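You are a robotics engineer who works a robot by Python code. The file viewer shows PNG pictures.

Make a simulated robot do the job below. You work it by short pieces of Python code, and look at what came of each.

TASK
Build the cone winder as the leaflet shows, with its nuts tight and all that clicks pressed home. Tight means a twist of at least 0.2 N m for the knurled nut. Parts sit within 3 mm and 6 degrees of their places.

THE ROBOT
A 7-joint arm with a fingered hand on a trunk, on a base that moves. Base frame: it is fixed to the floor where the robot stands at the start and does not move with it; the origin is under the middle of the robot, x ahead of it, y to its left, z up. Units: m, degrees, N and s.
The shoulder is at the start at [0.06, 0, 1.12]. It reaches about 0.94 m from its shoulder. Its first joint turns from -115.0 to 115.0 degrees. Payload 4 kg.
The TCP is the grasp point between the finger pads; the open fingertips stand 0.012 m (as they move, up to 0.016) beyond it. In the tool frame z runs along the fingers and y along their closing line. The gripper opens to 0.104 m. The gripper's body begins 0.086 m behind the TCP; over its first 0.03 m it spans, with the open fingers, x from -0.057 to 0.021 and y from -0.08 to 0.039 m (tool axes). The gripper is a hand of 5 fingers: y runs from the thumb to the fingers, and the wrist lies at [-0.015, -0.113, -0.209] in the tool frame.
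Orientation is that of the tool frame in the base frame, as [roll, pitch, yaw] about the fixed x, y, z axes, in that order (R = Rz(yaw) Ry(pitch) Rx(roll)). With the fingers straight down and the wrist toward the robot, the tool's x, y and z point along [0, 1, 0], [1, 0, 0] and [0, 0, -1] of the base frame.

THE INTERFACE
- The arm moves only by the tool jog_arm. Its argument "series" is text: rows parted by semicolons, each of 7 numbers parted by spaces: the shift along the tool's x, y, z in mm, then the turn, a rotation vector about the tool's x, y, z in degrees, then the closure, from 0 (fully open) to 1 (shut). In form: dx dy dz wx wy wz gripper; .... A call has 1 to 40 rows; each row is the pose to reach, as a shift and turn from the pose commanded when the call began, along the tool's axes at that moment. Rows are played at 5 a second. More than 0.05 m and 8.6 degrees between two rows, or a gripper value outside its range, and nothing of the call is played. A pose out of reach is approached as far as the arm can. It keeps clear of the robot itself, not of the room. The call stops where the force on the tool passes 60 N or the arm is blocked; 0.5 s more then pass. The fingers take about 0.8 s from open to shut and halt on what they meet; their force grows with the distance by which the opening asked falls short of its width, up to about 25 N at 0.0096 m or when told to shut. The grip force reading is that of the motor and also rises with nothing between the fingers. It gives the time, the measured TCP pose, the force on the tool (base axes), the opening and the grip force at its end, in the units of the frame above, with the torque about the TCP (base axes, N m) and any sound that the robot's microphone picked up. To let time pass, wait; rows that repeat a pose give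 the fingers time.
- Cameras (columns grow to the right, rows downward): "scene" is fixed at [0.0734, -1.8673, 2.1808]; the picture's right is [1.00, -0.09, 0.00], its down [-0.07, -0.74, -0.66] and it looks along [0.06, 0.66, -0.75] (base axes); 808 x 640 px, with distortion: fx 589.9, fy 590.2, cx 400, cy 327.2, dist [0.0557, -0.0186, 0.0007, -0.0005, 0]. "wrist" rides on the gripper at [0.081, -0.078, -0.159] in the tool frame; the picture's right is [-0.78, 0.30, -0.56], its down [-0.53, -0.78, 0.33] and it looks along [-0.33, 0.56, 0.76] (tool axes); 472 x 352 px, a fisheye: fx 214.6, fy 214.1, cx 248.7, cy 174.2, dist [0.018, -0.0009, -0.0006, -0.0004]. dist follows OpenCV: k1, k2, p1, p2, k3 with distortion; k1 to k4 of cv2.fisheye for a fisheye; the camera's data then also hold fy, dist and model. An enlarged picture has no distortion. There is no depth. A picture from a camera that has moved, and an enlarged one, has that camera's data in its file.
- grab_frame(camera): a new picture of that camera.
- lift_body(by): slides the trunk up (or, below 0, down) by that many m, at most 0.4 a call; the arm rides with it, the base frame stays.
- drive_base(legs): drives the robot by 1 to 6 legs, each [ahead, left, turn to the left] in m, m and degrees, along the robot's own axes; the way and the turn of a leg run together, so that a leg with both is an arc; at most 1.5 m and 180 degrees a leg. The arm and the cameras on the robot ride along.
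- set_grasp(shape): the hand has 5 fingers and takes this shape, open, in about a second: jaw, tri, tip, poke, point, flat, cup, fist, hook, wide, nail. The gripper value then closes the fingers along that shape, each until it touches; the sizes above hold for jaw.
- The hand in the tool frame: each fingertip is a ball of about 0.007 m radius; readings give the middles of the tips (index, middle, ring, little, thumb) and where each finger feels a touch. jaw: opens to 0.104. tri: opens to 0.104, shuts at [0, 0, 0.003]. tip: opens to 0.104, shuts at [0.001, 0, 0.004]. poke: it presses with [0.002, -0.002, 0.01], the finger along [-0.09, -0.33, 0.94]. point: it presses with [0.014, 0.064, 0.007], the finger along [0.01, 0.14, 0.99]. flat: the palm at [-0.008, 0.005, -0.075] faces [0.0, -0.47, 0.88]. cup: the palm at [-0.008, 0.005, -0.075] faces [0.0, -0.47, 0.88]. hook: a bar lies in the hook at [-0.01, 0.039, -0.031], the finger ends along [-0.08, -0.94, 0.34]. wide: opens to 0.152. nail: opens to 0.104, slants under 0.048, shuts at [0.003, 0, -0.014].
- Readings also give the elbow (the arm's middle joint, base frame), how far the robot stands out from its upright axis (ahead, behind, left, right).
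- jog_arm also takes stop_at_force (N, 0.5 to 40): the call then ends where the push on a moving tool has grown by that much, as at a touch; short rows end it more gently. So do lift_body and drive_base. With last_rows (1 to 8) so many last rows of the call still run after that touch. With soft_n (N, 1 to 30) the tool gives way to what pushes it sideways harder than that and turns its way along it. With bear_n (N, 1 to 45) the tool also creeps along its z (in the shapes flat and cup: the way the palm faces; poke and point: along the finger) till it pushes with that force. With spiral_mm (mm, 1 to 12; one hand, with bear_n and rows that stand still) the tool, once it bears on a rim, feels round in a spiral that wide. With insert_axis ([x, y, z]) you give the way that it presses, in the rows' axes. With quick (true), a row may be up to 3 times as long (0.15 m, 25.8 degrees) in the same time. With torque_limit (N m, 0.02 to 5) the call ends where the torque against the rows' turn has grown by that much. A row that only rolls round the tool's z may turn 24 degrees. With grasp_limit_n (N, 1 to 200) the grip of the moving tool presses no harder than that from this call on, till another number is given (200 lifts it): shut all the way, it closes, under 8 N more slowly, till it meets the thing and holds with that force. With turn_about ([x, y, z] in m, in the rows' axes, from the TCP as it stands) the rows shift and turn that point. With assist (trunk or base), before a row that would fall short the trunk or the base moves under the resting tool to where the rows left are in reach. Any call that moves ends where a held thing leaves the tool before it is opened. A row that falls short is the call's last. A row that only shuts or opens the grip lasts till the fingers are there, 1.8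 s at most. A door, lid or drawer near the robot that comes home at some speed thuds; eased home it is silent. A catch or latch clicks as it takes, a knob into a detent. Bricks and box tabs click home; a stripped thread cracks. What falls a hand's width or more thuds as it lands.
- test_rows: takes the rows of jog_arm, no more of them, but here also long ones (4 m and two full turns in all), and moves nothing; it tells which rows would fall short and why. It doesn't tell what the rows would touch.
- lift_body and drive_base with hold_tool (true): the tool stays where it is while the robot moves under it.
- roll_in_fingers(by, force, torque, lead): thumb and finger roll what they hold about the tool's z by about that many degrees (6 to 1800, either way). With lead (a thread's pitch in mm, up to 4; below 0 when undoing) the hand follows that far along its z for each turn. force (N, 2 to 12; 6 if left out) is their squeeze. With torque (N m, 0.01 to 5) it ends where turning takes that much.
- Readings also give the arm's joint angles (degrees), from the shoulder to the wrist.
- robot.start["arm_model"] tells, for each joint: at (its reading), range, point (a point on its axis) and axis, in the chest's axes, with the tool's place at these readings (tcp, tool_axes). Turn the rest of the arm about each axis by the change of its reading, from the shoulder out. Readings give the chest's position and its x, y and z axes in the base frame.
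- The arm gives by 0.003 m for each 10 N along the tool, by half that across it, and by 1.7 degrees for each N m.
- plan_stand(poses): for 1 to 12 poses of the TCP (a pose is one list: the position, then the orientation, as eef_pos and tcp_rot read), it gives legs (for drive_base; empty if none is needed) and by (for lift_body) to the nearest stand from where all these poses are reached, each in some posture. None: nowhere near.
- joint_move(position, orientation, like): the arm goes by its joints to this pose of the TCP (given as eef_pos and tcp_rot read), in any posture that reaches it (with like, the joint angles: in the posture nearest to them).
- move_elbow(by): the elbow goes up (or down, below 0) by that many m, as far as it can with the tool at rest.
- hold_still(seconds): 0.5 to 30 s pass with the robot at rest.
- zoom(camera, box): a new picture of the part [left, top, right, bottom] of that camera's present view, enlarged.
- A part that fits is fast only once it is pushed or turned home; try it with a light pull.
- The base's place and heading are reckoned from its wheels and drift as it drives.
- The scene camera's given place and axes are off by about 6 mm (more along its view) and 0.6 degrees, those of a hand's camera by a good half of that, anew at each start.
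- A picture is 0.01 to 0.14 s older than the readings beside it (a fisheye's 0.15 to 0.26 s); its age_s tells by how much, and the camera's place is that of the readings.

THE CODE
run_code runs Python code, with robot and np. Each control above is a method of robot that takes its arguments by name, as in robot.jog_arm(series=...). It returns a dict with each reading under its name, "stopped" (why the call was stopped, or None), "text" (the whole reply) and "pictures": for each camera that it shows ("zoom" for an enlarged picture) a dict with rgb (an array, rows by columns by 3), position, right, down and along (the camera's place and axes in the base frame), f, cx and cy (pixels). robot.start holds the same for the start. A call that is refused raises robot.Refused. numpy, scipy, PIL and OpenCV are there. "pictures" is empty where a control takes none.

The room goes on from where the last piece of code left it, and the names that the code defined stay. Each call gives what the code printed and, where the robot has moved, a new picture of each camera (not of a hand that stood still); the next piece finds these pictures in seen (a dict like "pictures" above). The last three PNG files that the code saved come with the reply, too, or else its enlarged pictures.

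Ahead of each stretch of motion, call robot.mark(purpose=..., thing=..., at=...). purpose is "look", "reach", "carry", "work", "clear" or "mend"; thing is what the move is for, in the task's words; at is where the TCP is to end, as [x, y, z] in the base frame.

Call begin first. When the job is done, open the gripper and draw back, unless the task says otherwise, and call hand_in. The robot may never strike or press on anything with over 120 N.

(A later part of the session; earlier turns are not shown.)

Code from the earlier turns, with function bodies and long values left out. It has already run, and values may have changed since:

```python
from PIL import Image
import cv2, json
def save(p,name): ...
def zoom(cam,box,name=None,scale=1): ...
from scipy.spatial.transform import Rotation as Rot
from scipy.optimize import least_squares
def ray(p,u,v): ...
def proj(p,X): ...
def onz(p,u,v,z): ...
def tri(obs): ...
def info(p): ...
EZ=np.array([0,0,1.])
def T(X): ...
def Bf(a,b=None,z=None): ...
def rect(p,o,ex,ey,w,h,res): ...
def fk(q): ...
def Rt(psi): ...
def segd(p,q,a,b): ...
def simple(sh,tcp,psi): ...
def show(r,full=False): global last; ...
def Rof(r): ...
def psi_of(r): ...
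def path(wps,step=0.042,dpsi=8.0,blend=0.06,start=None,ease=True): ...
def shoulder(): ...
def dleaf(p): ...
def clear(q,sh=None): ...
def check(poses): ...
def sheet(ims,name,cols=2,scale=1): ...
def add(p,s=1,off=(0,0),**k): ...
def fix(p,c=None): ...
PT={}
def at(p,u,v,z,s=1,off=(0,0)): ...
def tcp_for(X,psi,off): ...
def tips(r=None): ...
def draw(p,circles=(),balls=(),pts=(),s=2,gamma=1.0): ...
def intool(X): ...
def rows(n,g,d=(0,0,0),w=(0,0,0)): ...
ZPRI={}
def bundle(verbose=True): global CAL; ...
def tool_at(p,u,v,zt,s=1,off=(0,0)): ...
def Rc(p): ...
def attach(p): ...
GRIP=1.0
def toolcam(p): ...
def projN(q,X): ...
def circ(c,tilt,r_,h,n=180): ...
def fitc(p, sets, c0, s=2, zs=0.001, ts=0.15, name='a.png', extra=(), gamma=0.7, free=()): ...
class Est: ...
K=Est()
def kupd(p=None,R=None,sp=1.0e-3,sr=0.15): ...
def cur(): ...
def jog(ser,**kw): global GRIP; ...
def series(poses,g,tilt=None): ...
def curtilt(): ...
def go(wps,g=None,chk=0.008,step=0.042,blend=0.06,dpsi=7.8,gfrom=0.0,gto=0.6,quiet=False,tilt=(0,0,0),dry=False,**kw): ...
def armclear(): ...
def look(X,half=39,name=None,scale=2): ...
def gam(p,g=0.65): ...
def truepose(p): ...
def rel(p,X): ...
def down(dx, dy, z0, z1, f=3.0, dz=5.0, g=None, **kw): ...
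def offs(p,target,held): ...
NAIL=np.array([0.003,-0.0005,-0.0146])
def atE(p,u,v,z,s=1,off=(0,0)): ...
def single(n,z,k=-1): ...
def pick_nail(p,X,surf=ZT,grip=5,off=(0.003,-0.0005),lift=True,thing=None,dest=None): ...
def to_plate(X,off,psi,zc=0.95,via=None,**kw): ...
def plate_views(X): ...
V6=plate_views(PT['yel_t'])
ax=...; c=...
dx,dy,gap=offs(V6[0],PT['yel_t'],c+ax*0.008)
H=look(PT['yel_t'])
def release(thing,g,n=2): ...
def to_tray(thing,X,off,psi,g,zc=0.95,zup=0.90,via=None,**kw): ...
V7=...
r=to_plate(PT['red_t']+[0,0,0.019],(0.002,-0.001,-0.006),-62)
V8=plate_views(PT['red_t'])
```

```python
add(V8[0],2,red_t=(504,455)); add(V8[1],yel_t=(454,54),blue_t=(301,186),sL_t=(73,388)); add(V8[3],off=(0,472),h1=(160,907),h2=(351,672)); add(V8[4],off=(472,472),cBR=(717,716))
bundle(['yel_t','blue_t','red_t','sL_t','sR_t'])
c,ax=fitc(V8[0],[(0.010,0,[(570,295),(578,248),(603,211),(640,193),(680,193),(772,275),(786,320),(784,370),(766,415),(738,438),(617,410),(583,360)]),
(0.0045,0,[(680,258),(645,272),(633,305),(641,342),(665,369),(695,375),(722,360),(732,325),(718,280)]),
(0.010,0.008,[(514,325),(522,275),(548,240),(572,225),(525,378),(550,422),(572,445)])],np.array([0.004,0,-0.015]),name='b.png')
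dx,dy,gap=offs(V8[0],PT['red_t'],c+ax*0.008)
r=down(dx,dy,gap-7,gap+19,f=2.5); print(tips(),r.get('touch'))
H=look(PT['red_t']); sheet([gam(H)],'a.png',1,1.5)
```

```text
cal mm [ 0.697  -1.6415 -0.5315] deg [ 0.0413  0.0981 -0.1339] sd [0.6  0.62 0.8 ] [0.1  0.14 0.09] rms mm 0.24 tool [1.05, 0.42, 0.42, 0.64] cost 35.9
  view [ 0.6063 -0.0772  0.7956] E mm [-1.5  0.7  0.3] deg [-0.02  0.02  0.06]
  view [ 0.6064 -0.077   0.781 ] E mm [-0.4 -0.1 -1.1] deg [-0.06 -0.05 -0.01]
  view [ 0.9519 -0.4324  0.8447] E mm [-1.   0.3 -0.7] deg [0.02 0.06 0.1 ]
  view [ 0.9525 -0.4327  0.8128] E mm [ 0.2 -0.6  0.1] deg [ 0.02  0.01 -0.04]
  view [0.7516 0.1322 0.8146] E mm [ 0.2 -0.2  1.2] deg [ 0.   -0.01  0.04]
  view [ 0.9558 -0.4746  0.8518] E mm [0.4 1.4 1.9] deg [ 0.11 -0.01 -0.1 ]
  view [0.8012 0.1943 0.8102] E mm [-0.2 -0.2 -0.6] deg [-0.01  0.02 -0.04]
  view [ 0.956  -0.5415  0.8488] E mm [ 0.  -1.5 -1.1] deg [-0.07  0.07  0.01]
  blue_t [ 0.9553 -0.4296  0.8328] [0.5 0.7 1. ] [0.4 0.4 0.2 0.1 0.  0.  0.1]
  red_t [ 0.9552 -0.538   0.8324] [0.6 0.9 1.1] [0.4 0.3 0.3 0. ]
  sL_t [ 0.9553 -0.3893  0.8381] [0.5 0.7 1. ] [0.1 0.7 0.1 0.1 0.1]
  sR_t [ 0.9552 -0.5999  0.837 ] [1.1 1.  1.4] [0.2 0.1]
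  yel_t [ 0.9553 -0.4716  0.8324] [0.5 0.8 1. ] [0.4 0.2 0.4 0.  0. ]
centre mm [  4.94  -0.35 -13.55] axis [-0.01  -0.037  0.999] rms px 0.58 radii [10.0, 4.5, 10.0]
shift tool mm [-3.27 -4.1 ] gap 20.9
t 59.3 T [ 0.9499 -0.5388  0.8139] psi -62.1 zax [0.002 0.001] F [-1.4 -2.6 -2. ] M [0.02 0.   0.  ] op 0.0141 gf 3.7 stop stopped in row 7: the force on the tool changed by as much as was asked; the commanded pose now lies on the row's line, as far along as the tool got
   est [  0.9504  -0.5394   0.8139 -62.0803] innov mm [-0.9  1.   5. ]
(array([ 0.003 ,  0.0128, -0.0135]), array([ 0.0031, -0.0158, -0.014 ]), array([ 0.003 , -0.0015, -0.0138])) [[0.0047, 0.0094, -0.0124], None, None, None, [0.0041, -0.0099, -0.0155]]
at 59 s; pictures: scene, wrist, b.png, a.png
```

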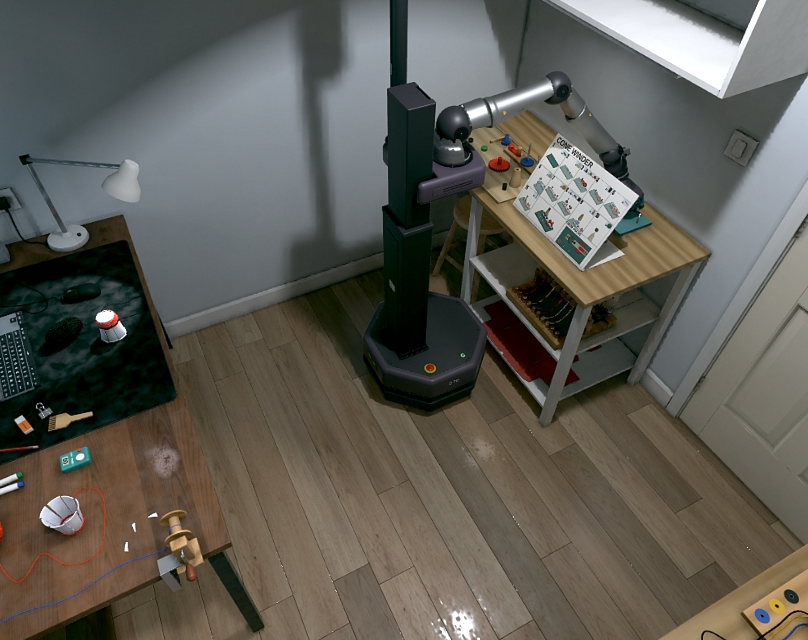

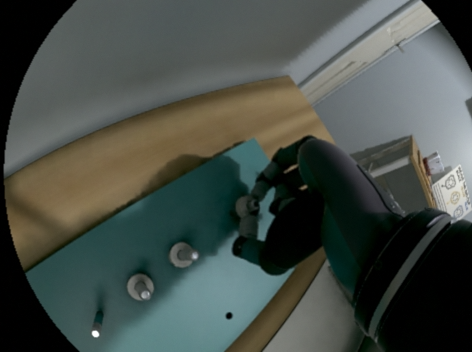

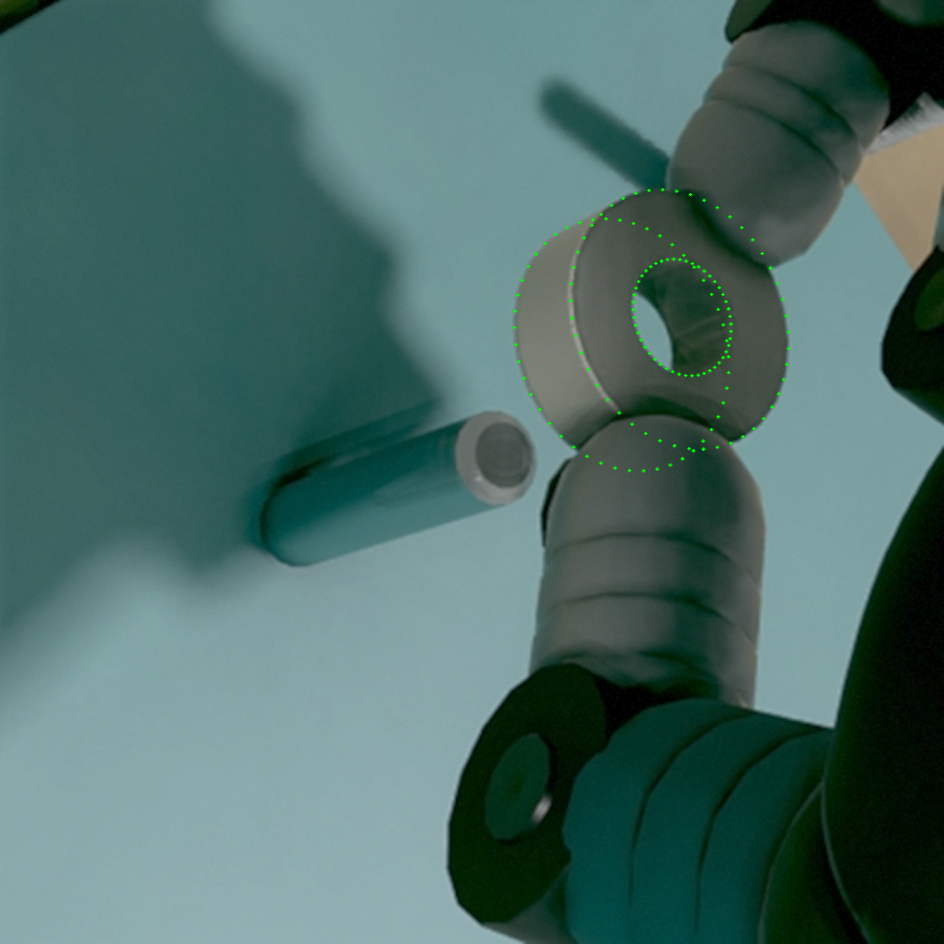

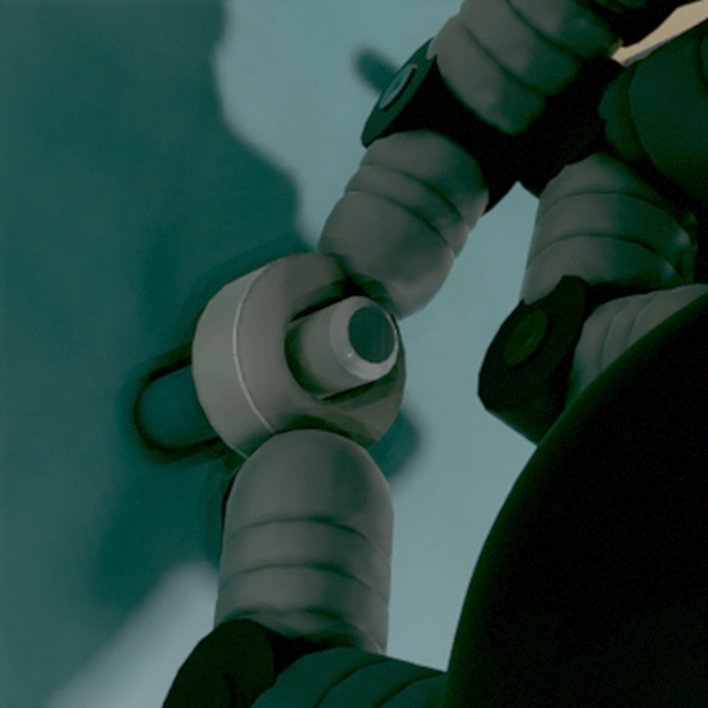

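```python
release('white spacer',0.72)
TIP=np.array([0.001,0,0.004])
to_tray('blue gear',(0.827,0.078,0.862),TIP,-20,0.70,zc=0.94)
def shape(s):
    global GRIP
    r=robot.set_grasp(shape=s); GRIP=0.0; show(r); print(r['fingertips']); return r
shape('tip')
V9=[look((0.827,0.078,0.815),39),look((0.8445,0.242,0.81)),look((0.7023,0.1624,0.80)),look((0.717,0.08,0.80)),look((0.7507,0.2595,0.805))]
sheet([gam(V9[0],.8)],'a.png',1,2); sheet([gam(p,.8) for p in V9[1:]],'b.png')
```

```text
t 60.6 T [ 0.951  -0.5384  0.8131] psi -62.0 zax [ 0. -0.] F [-0.2  0.2 -0.8] M [-0.01  0.03  0.02] op 0.0296 gf 0.1 stop None
   est [  0.9506  -0.5393   0.8133 -62.0393] innov mm [ 0.4  1.2 -0.4]
rows 20 min leaf/back/left/cup/reach [0.041 0.066 0.177 0.081 0.083] [ 0  0 19  6  0]
t 65.6 T [0.8242 0.0788 0.8658] psi -20.2 zax [ 0.002 -0.001] F [-0.3 -0.4 -0.3] M [-0.03  0.   -0.02] op 0.0306 gf 0.0 stop None
   est [  0.8249   0.0783   0.8659 -20.1213] innov mm [-2.4  1.7 -0.2]
   q [-49.4, 71.5, -6.5, 63.2, -46.8, 40.0, 103.5] elbow [ 0.522  -0.0662  1.323 ] ideal [ 0.5385 -0.0759  1.3194] armclear 0.330
t 66.5 T [0.8244 0.0782 0.8658] psi -20.2 zax [ 0.003 -0.001] F [-0.2 -0.6  1.1] M [-0.01  0.01  0.02] op 0.0959 gf 0.0 stop None
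[[0.0004, 0.0557, 0.0032], [-0.0083, -0.0028, -0.0475], [-0.025, -0.0069, -0.0548], [-0.0369, -0.009, -0.0619], [0.0015, -0.0592, 0.0018]]
at 67 s; pictures: scene, wrist, a.png, b.png
```

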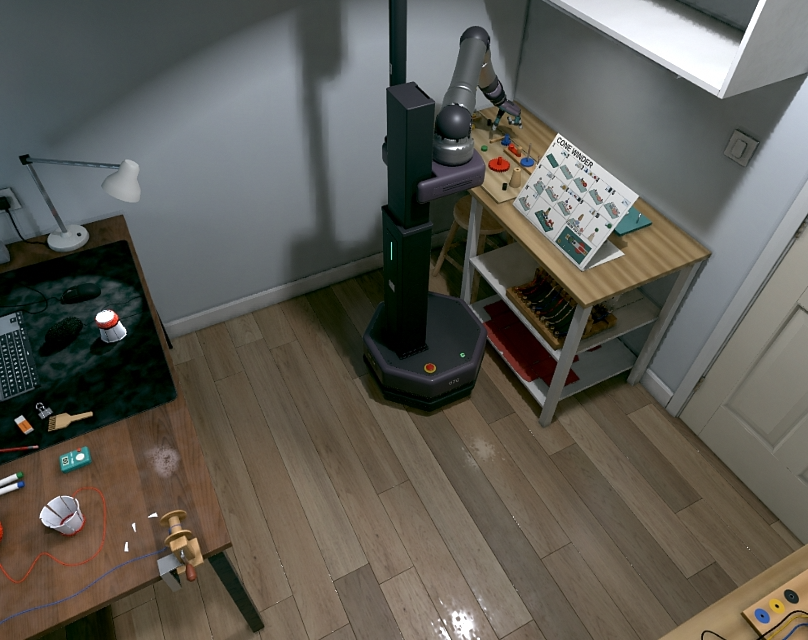

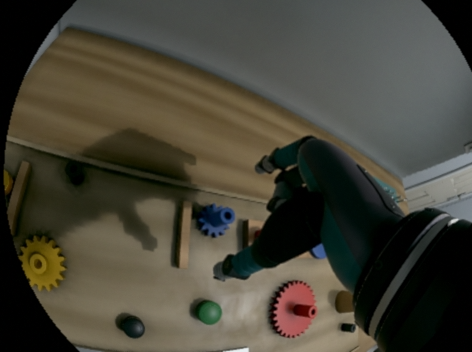

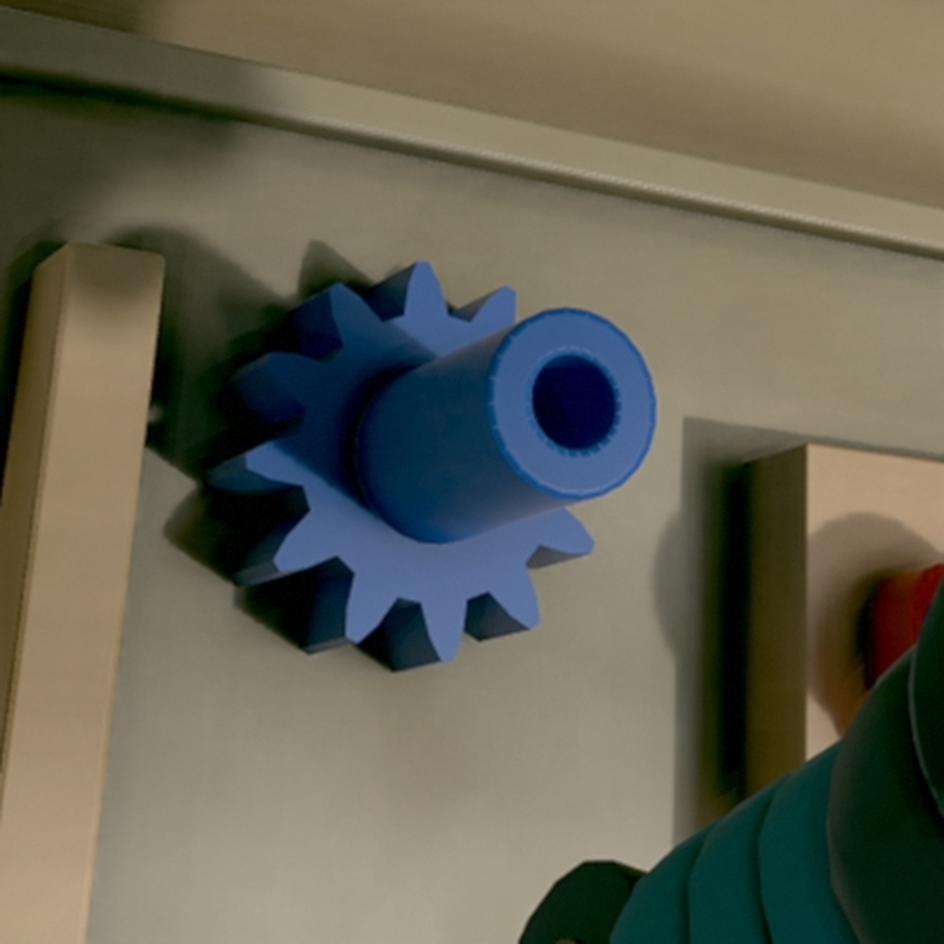

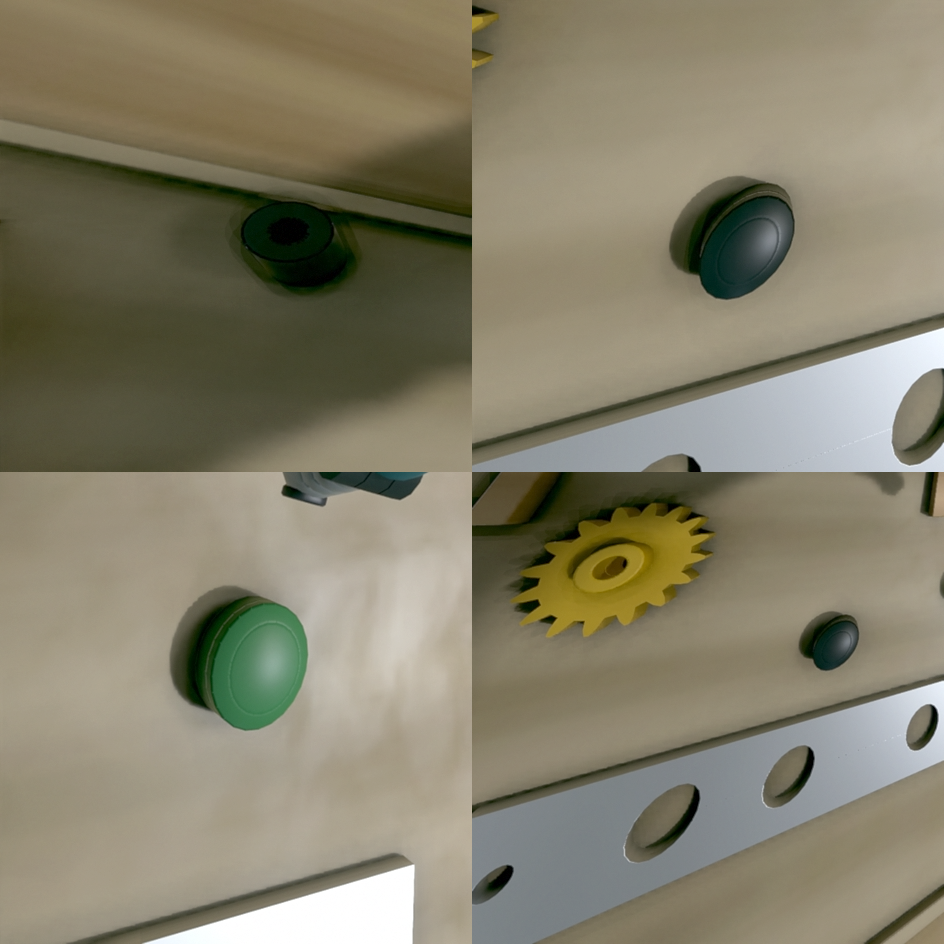

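```python
add(V9[0],2,blue=(574,403)); add(V9[1],sleeve2=(287,232)); add(V9[2],off=(472,0),black=(748,247)); add(V9[3],off=(0,472),green=(263,668),bc1=(414,866)); add(V9[4],off=(472,472),yellow=(610,567),bh2=(662,823),bh3=(788,777),bh4=(922,727),bh1=(493,884))
bundle(['bh1','bh2','bh3','bh4','bh5','yellow','black','sleeve2'])
for z in (0.825,0.829,0.833): print(single('blue',z))
for hh in (0.030,0.032,0.034):
  c,ax=fitc(V9[0],[(0.009,0,[(570,308),(625,330),(655,400),(635,470),(580,500),(520,470),(490,400),(505,340)]),
  (0.009,hh,[(356,450),(370,500),(400,530),(435,543)]),
  (0.021,hh,[(423,263),(509,288),(340,285),(268,355),(247,461),(277,566),(353,640),(447,659),(535,622),(592,545)])],rel(V9[0],single('blue',.829)),zs=0.002,ts=0.002,free=(0,1),name='a.png',extra=[(0.021,hh+0.010),(0.0045,0)])
  t,R=truepose(V9[0]); print(hh,T(t+R@c))
```

```text
cal mm [ 0.792  -1.8218 -0.7443] deg [ 0.0312  0.0801 -0.1606] sd [0.57 0.56 0.68] [0.1  0.14 0.08] rms mm 0.24 tool [1.0, 0.45, 0.42, 0.66] cost 46.9
  view [ 0.6064 -0.077   0.781 ] E mm [-0.5 -0.  -1.1] deg [-0.05 -0.05 -0.03]
  view [ 0.9519 -0.4324  0.8447] E mm [-1.   0.3 -0.7] deg [0.02 0.05 0.09]
  view [ 0.9525 -0.4327  0.8128] E mm [ 0.3 -0.6  0.1] deg [ 0.02  0.01 -0.05]
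  view [0.7516 0.1322 0.8146] E mm [0.  0.1 1.8] deg [-0.12  0.02  0.07]
  view [ 0.9558 -0.4746  0.8518] E mm [0.4 1.5 1.9] deg [ 0.11 -0.01 -0.11]
  view [0.8012 0.1943 0.8102] E mm [-0.2  0.4 -0.5] deg [-0.04  0.01 -0.02]
  view [ 0.956  -0.5415  0.8488] E mm [ 0.1 -1.4 -1. ] deg [-0.07  0.07 -0.  ]
  view [0.8248 0.0792 0.8654] E mm [ 0.2 -1.4 -0.5] deg [ 0.07 -0.07  0.06]
  bh1 [0.6543 0.2516 0.7944] [0.7 0.7 1.3] [0.1 0.2]
  bh2 [0.653  0.2123 0.7946] [0.6 0.6 1.2] [0.  0.1]
  bh3 [0.6518 0.1705 0.7948] [0.6 0.6 1.1] [0. 0.]
  bh4 [0.6497 0.1044 0.7937] [0.5 0.7 1.1] [0. 0.]
  bh5 [0.6481 0.0424 0.7935] [0.5 0.6 1. ] [0.1 0.  0.  0.1]
  black [0.7022 0.1625 0.8008] [0.6 0.6 0.9] [0.3 0.  0.8]
  sleeve2 [0.8454 0.243  0.8116] [0.8 0.8 0.9] [0.1 0.1 0.1]
  yellow [0.7506 0.2601 0.8087] [0.7 0.7 0.9] [0.1 0.  0. ]
[0.8293 0.0765 0.825 ]
[0.8282 0.0786 0.829 ]
[0.8272 0.0807 0.833 ]
centre mm [-0.17  4.71 40.95] axis [ 0.001 -0.001  1.   ] rms px 1.15 radii [np.float64(9.13), np.float64(9.11), 21.0]
0.03 [0.8296 0.076  0.824 ]
centre mm [-1.    5.53 42.32] axis [-0.001  0.     1.   ] rms px 0.72 radii [np.float64(9.22), np.float64(8.85), 21.0]
0.032 [0.8301 0.075  0.8226]
centre mm [-1.73  6.23 43.62] axis [-0.004  0.003  1.   ] rms px 1.71 radii [np.float64(9.32), np.float64(8.5), 21.0]
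0.034 [0.8305 0.074  0.8213]
at 67 s; pictures: a.png
```

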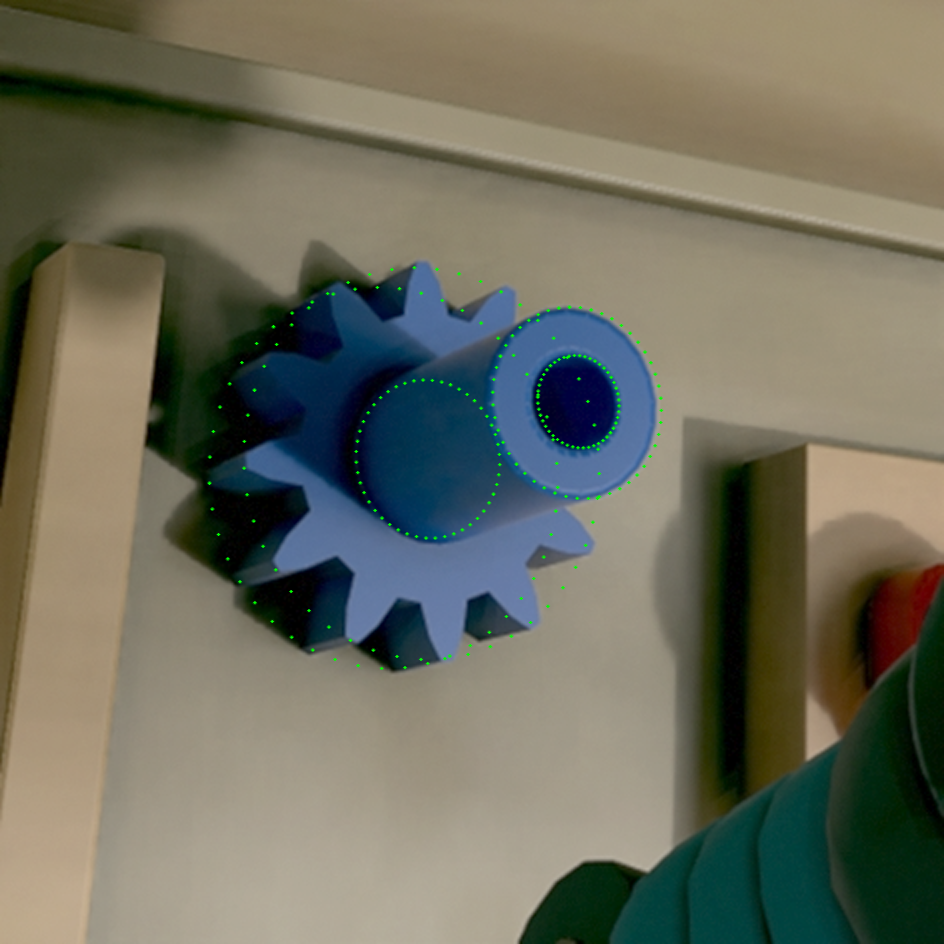

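```python
def pick_tip(p,X,g_pre,grip=10,off=TIP,thing=None,dest=None,lift=30,dpsi=0,narrow_first=False):
    dx,dy,gap=offs(p,X,np.array(off)); v=K.R.T@(-EZ); g0=GRIP
    if abs(g_pre-g0)>0.2: fr=[0.12,0.3,0.55,0.8,0.95,1]; gs=[g_pre]*6; lat=[.5,1,1,1,1,1]
    else: fr=[0.35,0.75,0.95,1]; gs=[g_pre]*4; lat=[1,1,1,1]
    ser='; '.join('%.2f %.2f %.2f 0 0 %.2f %.4f'%(l*dx+v[0]*gap*f,l*dy+v[1]*gap*f,v[2]*gap*f,dpsi*l,g) for f,g,l in zip(fr,gs,lat))
    r=jog(ser); print('   ',tips(),r.get('touch'))
    assert not r['stopped'] and np.linalg.norm(r['contact_force'])<4
    r=jog(rows(2,1.0),grasp_limit_n=grip); print('   ',tips(),r.get('touch'))
    if lift:
        if thing: robot.mark(purpose='carry',thing=thing,at=Bf(dest).tolist())
        r=jog('0 0 %.1f 0 0 0 1; 0 0 %.1f 0 0 0 1; 0 0 %.1f 0 0 0 1'%(-lift*.2,-lift*.6,-lift)); print('   ',tips(),r.get('touch'))
    return r
X=single('blue',0.828); X[2]=0.820
r=pick_tip(V9[0],X,0.64,thing='blue gear',dest=(0.955,-0.43,0.84))
H=look(T(K.p+[0,0,-0.012]),39); sheet([gam(H)],'a.png',1,2)
```

```text
shift tool mm [0.45 3.17] gap 40.9
t 68.4 T [0.8285 0.0783 0.8248] psi -20.2 zax [ 0.002 -0.001] F [ 0.3 -0.1  0.1] M [-0.01  0.    0.01] op 0.0372 gf 0.0 stop None
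   est [  0.8282   0.0781   0.8248 -20.1644] innov mm [0.4 0.3 0. ]
    (array([-0.0001,  0.0251,  0.0033]), array([ 0.0003, -0.0272,  0.0035]), array([ 0.0001, -0.001 ,  0.0034])) None
t 70.3 T [0.8285 0.0783 0.8248] psi -20.2 zax [ 0.002 -0.001] F [ 0.1 -0.2 -0.4] M [-0.01  0.02 -0.03] op 0.0141 gf 4.6 stop None
   est [  0.8282   0.0782   0.8248 -20.1728] innov mm [0.3 0.2 0. ]
    (array([0.0016, 0.011 , 0.004 ]), array([-0.0006, -0.0163,  0.0033]), array([ 0.0005, -0.0026,  0.0037])) [[0.0003, 0.0071, 0.0035], None, None, None, [0.0017, -0.0106, 0.0031]]
t 71.5 T [0.8285 0.0764 0.8549] psi -20.2 zax [ 0.002 -0.001] F [-0.3 -0.3  0.1] M [0.02 0.01 0.02] op 0.0144 gf 6.6 stop None
   est [  0.8282   0.0777   0.8548 -20.1802] innov mm [ 0.4 -1.8  0.1]
    (array([0.0004, 0.0122, 0.0037]), array([ 0.0009, -0.0167,  0.0027]), array([ 0.0006, -0.0022,  0.0032])) [[0.0009, 0.0072, 0.0037], None, None, None, [0.0015, -0.011, 0.0032]]
at 72 s; pictures: scene, wrist, a.png
```

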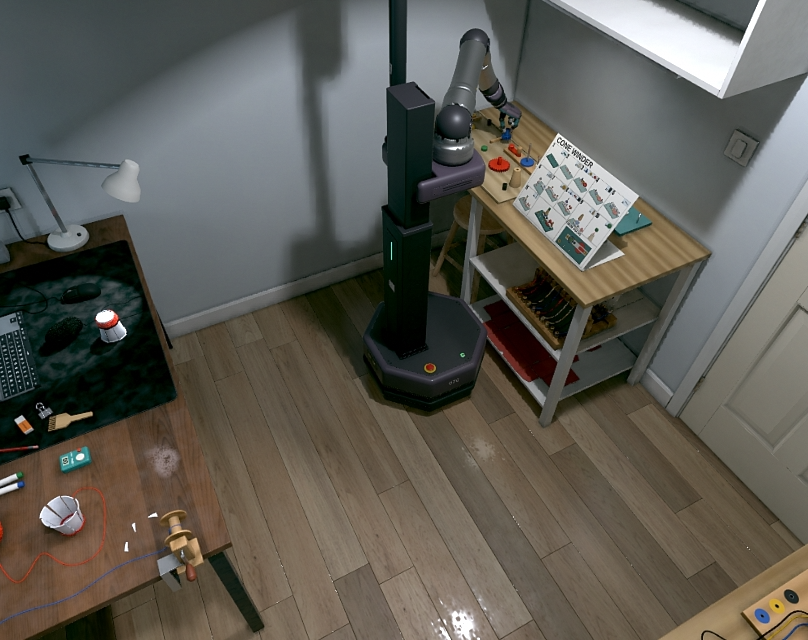

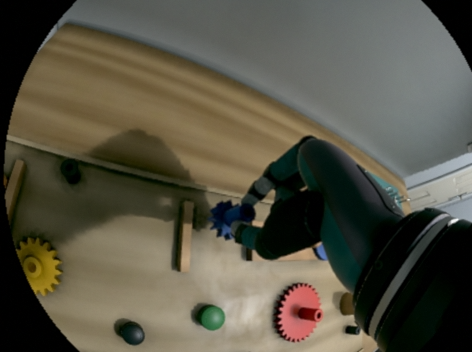

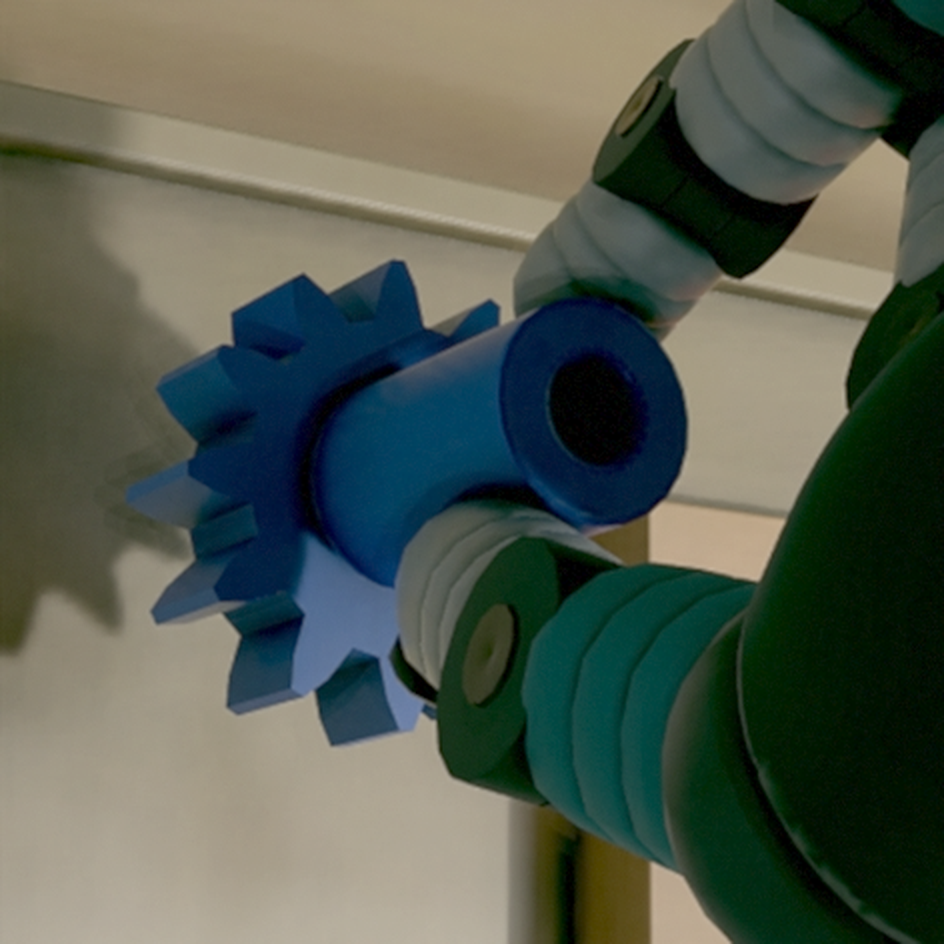

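```python
TIP=np.array([0.0006,-0.002,0.0035])
c,ax=fitc(H,[(0.009,0,[(580,299),(530,316),(503,365),(505,425),(530,480),(600,526),(655,505),(684,455),(684,400),(660,345),(625,310)]),
(0.009,0.031,[(313,480),(320,437),(322,520),(350,562),(385,585)]),
(0.0205,0.031,[(398,261),(307,277),(494,300),(221,348),(189,468),(215,592),(297,692)]),
(0.0205,0.041,[(232,318),(158,388),(127,494),(154,616),(231,710),(333,744)])],np.array([0.0006,-0.002,-0.004]),zs=0.001)
OFFb=c+ax*0.041; print(OFFb)
r=to_plate(PT['blue_t']+[0,0,0.016],OFFb,-62,zc=0.975)
V10=plate_views(PT['blue_t']+[0,0,0.03]); V10[3]=look((0.955,-0.39,0.82)); sheet([gam(V10[0])],'a.png',1,2); sheet([gam(p) for p in V10[1:]],'b.png')
```

```text
centre mm [ 0.86 -1.69 -3.54] axis [-0.008 -0.029  1.   ] rms px 2.05 radii [9.0, 9.0, 20.5, 20.5]
[ 0.0005 -0.0029  0.0374]
rows 17 min leaf/back/left/cup/reach [0.083 0.061 0.178 0.072 0.101] [16 16  0 11  0]
t 75.6 T [ 0.9586 -0.4319  0.8908] psi -61.6 zax [-0.008 -0.004] F [ 0.3 -0.8 -0.7] M [-0.01  0.01 -0.01] op 0.014 gf 9.6 stop None
   est [  0.9577  -0.432    0.8903 -61.7837] innov mm [2.4 0.3 1.3]
   q [-4.7, 69.5, -13.0, 63.3, -36.8, 36.0, 91.3] elbow [ 0.6302 -0.2879  1.3321] ideal [ 0.6325 -0.3289  1.335 ] armclear 0.084
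at 76 s; pictures: scene, wrist, a.png, b.png
```

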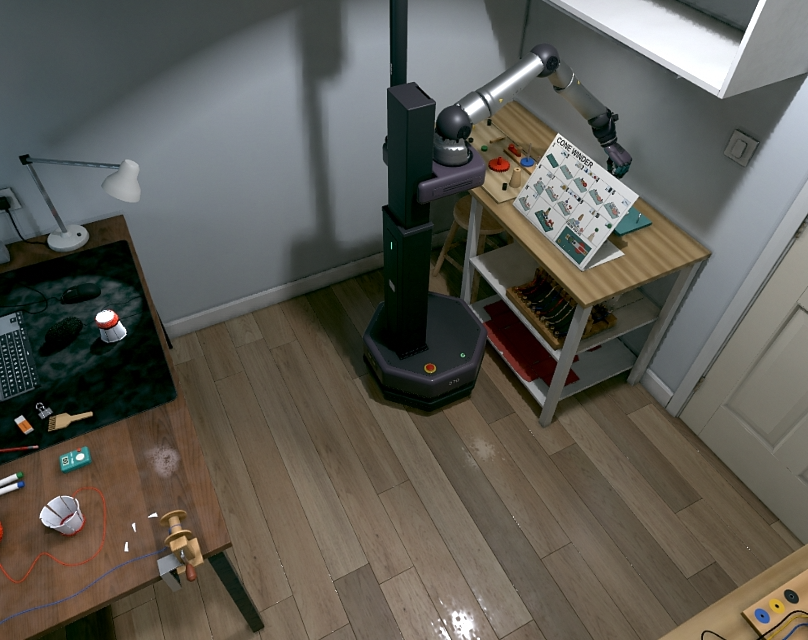

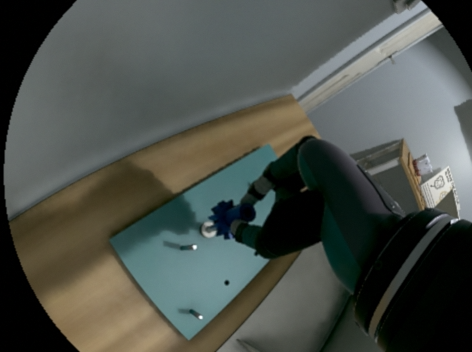

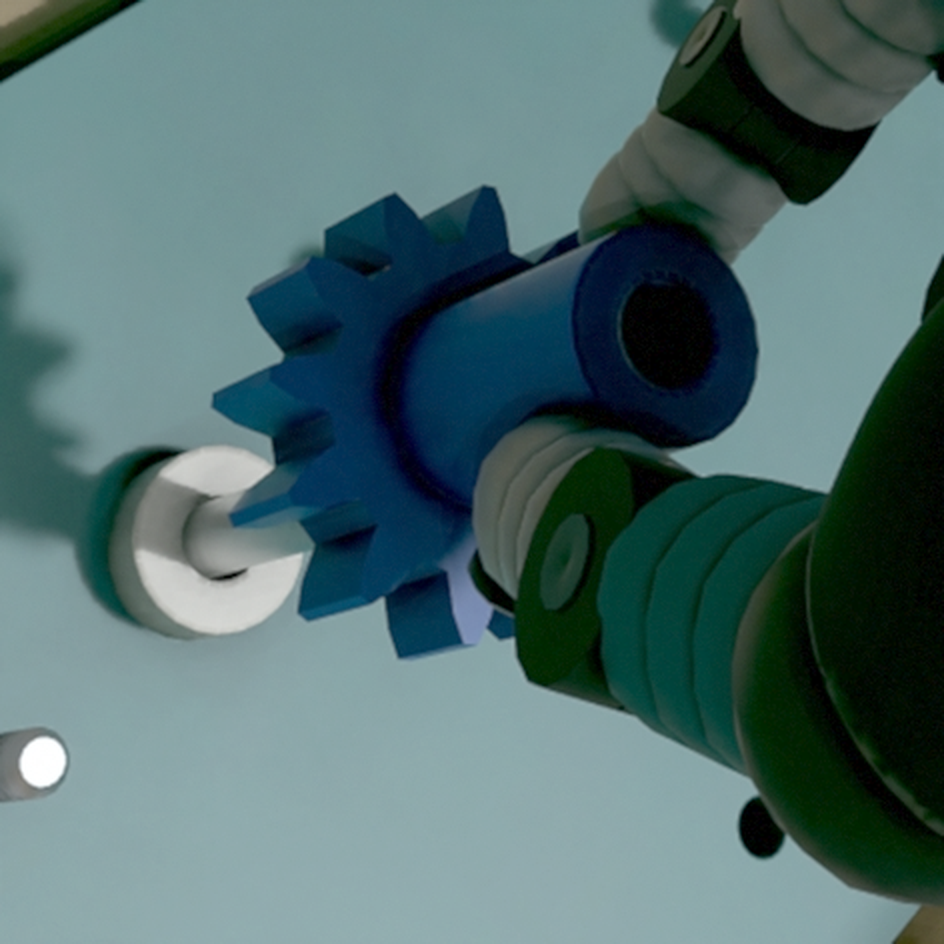

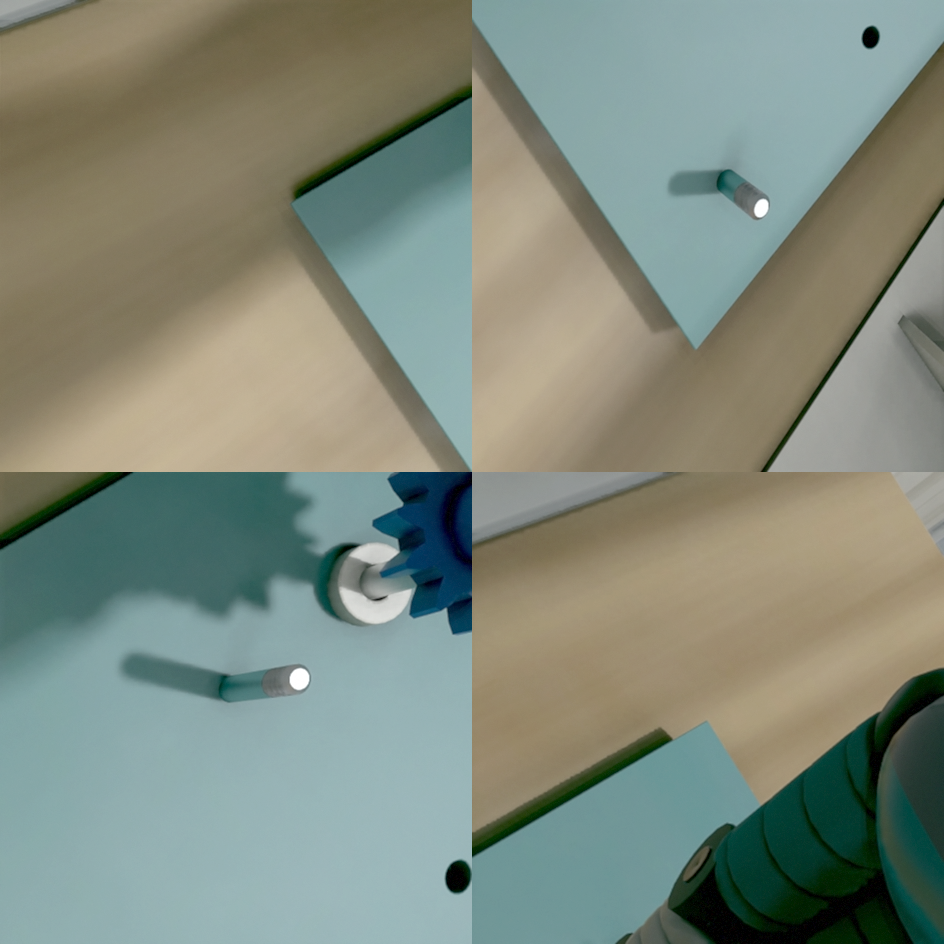

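```python
def fitc(p,sets,c0,s=2,zs=0.001,ts=0.15,name='a.png',extra=(),gamma=.7,free=(),freeh=(),t0=(0,0)):
    q=toolcam(p); nf=len(free)
    def rr(x,i): return sets[i][0]+(x[5+free.index(i)] if i in free else 0)
    def hh(x,i): return sets[i][1]+(x[5+nf+freeh.index(i)] if i in freeh else 0)
    def res(x):
        o=[]
        for i,(r_,h,P) in enumerate(sets):
            C=projN(q,circ(x[:3],x[3:5],rr(x,i),hh(x,i),360)); P=(np.array(P,float)+.5)/s-.5
            j=np.linalg.norm(C[None]-P[:,None],axis=2).argmin(1); t=C[(j+1)%360]-C[j-1]; t/=np.linalg.norm(t,axis=1)[:,None]; d=P-C[j]
            o+=list((d[:,0]*t[:,1]-d[:,1]*t[:,0])/1.0)
        return np.r_[o,(x[2]-c0[2])/zs,(x[3:5]-t0)/ts]
    ne=nf+len(freeh)
    so=least_squares(res,np.r_[c0,t0,np.zeros(ne)],x_scale=[.001]*3+[.02]*2+[.001]*ne,loss='soft_l1'); x=so.x
    ax=Rot.from_rotvec([x[3],x[4],0]).apply([0,0,1])
    print('centre mm',np.round(x[:3]*1000,2),'axis',np.round(ax,3),'rms px %.2f'%np.sqrt(np.mean(so.fun[:-3]**2)),'r,h',[(round(float(rr(x,i))*1000,2),round(float(hh(x,i))*1000,2)) for i in range(len(sets))])
    if name:
        im=cv2.resize((255*(p['rgb']/255.)**gamma).astype(np.uint8),None,fx=2,fy=2,interpolation=cv2.INTER_CUBIC)
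        for r_,h in [(rr(x,i),hh(x,i)) for i,z in enumerate(sets)]+list(extra):
            for u in projN(q,circ(x[:3],x[3:5],r_,h,72)): cv2.circle(im,tuple(np.round(((u+.5)*2-.5)*8).astype(int).tolist()),8,(0,255,0),-1,cv2.LINE_AA,3)
        Image.fromarray(im).save(name)
    return x[:3],ax
add(V10[1],cBL=(293,204)); add(V10[2],off=(472,0),cFL=(697,349),ten_t=(762,208),h1=(870,37)); add(V10[3],off=(0,472),sL_t=(299,679)); add(V10[4],off=(472,472),cBR=(706,721)); add(V10[0],2,h2=(762,827))
bundle(['blue_t'])
fitc(V9[0],[(0.009,0,[(570,308),(625,330),(655,400),(635,470),(580,500),(520,470),(490,400),(505,340)]),
  (0.009,.031,[(356,450),(370,500),(400,530),(435,543)]),
  (0.0205,.031,[(423,263),(509,288),(340,285),(268,355),(247,461),(277,566),(353,640),(447,659),(535,622),(592,545)]),
  (0.0205,.041,[(233,380),(208,479),(236,580),(310,652),(397,670),(483,641)])],rel(V9[0],single('blue',.828)),zs=0.0003,ts=0.001,free=(0,2,3),freeh=(1,2,3),name=None)
GB=[(0.009,0,[(655,225),(605,242),(577,290),(577,345),(600,400),(675,447),(728,428),(755,380),(756,325),(733,268),(700,238)]),
(0.0205,0.031,[(490,187),(398,196),(311,257),(271,370),(291,494),(368,596),(474,643)]),
(0.0205,0.041,[(325,233),(248,296),(213,400),(232,521),(302,617),(402,657)])]
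c,ax=fitc(V10[0],GB,np.array([0.0006,-0.002,-0.004]),zs=0.001); print(c+ax*.041)
c,ax=fitc(V10[0],GB,np.array([0.0006,-0.002,-0.004]),zs=0.001,freeh=(1,2),name='b.png'); print(c+ax*.041)
```

```text
cal mm [ 0.7744 -1.8833 -0.7677] deg [ 0.014   0.0954 -0.1624] sd [0.57 0.56 0.68] [0.1  0.14 0.08] rms mm 0.24 tool [0.99, 0.44, 0.43, 0.65] cost 48.4
  view [ 0.9519 -0.4324  0.8447] E mm [-1.   0.5 -0.5] deg [0.05 0.06 0.1 ]
  view [ 0.9525 -0.4327  0.8128] E mm [ 0.2 -0.5  0.1] deg [ 0.01  0.01 -0.04]
  view [0.7516 0.1322 0.8146] E mm [0.  0.1 1.8] deg [-0.13  0.02  0.07]
  view [ 0.9558 -0.4746  0.8518] E mm [0.4 1.6 2. ] deg [ 0.14 -0.02 -0.1 ]
  view [0.8012 0.1943 0.8102] E mm [-0.2  0.4 -0.5] deg [-0.04  0.01 -0.02]
  view [ 0.956  -0.5415  0.8488] E mm [ 0.1 -1.3 -0.9] deg [-0.05  0.07  0.  ]
  view [0.8248 0.0792 0.8654] E mm [ 0.1 -1.4 -0.5] deg [ 0.08 -0.07  0.06]
  view [ 0.9599 -0.4315  0.8902] E mm [ 0.3 -0.5 -0.6] deg [-0.08 -0.01 -0.05]
  blue_t [ 0.9553 -0.4292  0.8332] [0.4 0.7 0.9] [0.4 0.4 0.2 0.1 0.  0.  0.1]
centre mm [ 1.34  3.14 36.91] axis [-0. -0.  1.] rms px 0.66 r,h [(8.95, 0.0), (9.0, 29.71), (20.43, 30.63), (20.54, 40.96)]
centre mm [ 0.56 -1.26 -2.97] axis [ 0.006 -0.03   1.   ] rms px 1.52 r,h [(9.0, 0.0), (20.5, 31.0), (20.5, 41.0)]
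[ 0.0008 -0.0025  0.038 ]
centre mm [ 0.56 -1.25 -2.93] axis [-0.002 -0.023  1.   ] rms px 0.56 r,h [(9.0, 0.0), (20.5, 30.33), (20.5, 42.6)]
[ 0.0005 -0.0022  0.0381]
at 76 s; pictures: a.png, b.png
```

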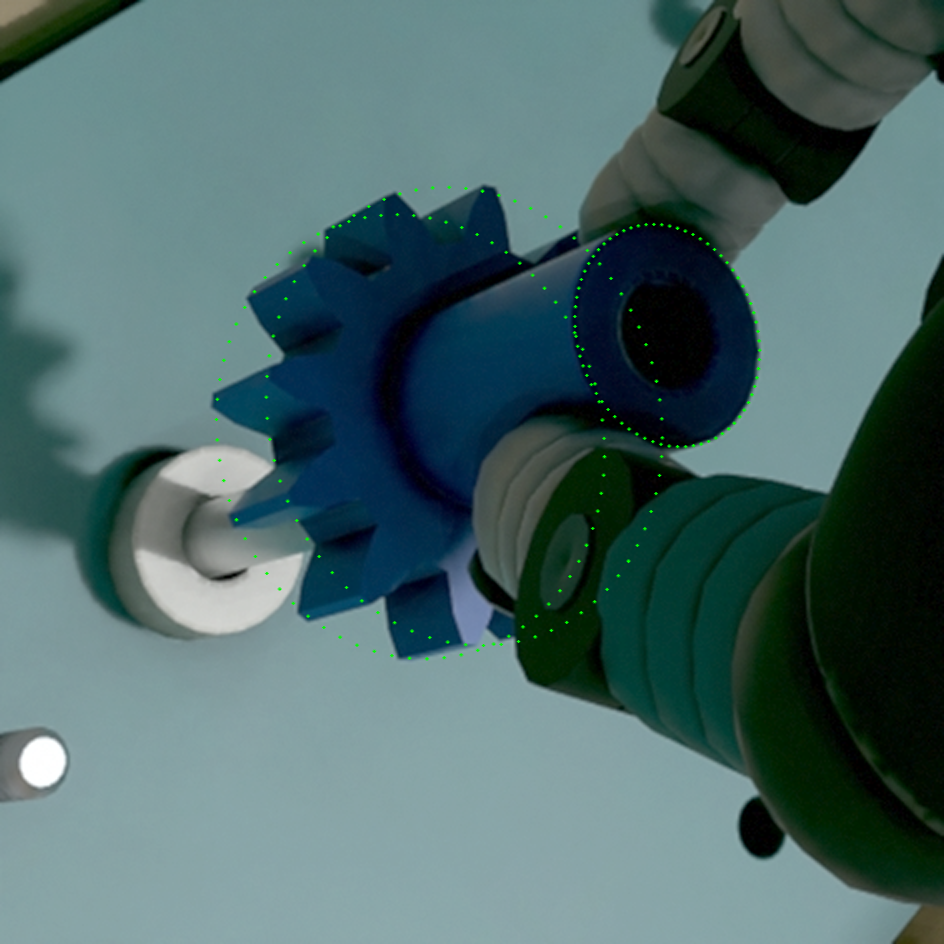

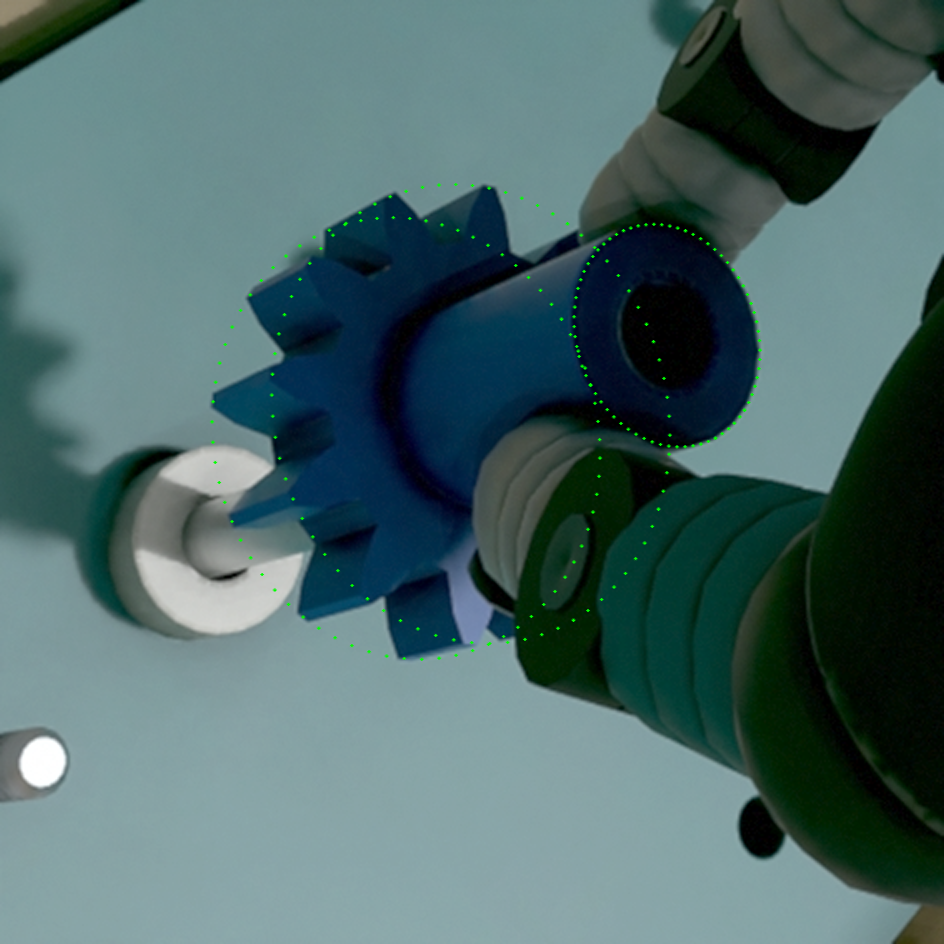

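```python
def align(p,target,held,hax=None,dyaw=0.0,gain=1.0):
    # returns function depth(mm below the target point) -> row, relative to the pose at which p was taken
    t,R=truepose(p); Rn=R
    if hax is not None:
        a=R@hax; w=np.cross(a,-EZ); Rn=Rot.from_rotvec(w*gain).as_matrix()@R
    Rn=Rot.from_rotvec(EZ*np.radians(dyaw)).as_matrix()@Rn
    w=Rot.from_matrix(R.T@Rn).as_rotvec(degrees=True)
    def row(depth,g=None):
        d=R.T@(Bf(target)-EZ*depth/1000-Rn@held-t)*1000
        return ' '.join('%.2f'%x for x in np.r_[d,w])+' %.4f'%(GRIP if g is None else g)
    gap=((t+R@held)[2]-target[2])*1000; print('gap %.1f'%gap,'row at entry',row(0)); row.gap=gap
    return row
def lower(row,d0,d1,f=4,dz=5,**kw):
    n=max(1,int(np.ceil((d1-d0)/dz))); 
    if f: kw['stop_at_force']=f
    return jog('; '.join(row(d) for d in np.linspace(d0,d1,n+1)),**kw)
GB[1]=(0.0205,0.030,GB[1][2]); GB[2]=(0.0205,0.042,GB[2][2])
c,ax=fitc(V10[0],GB,np.array([0.0006,-0.002,-0.0035]),zs=0.001,name=None)
row=align(V10[0],PT['blue_t'],c+ax*0.042,ax)
r=lower(row,-8,33); print(tips(),r.get('touch'))
H=look(PT['blue_t']-[0,0,0.01]); sheet([gam(H)],'a.png',1,2)
```

```text
centre mm [ 0.6  -1.29 -2.99] axis [ 0.003 -0.028  1.   ] rms px 0.60 r,h [(9.0, 0.0), (20.5, 30.0), (20.5, 42.0)]
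gap 17.4 row at entry -3.51 -3.55 17.40 -1.47 0.34 0.01 1.0000
t 78.2 T [ 0.9526 -0.4316  0.841 ] psi -61.7 zax [ 0.013 -0.017] F [-0.  -0.3  1.8] M [-0.   -0.03  0.01] op 0.0138 gf 10.2 stop None
   est [  0.9534  -0.4308   0.8403 -61.5973] innov mm [-1.1 -1.2  1.1]
(array([0.0013, 0.0107, 0.0038]), array([ 0.0024, -0.015 ,  0.0029]), array([ 0.0018, -0.0022,  0.0033])) [[0.0006, 0.007, 0.0036], None, None, None, [0.0034, -0.0099, 0.0032]]
at 78 s; pictures: scene, wrist, a.png
```

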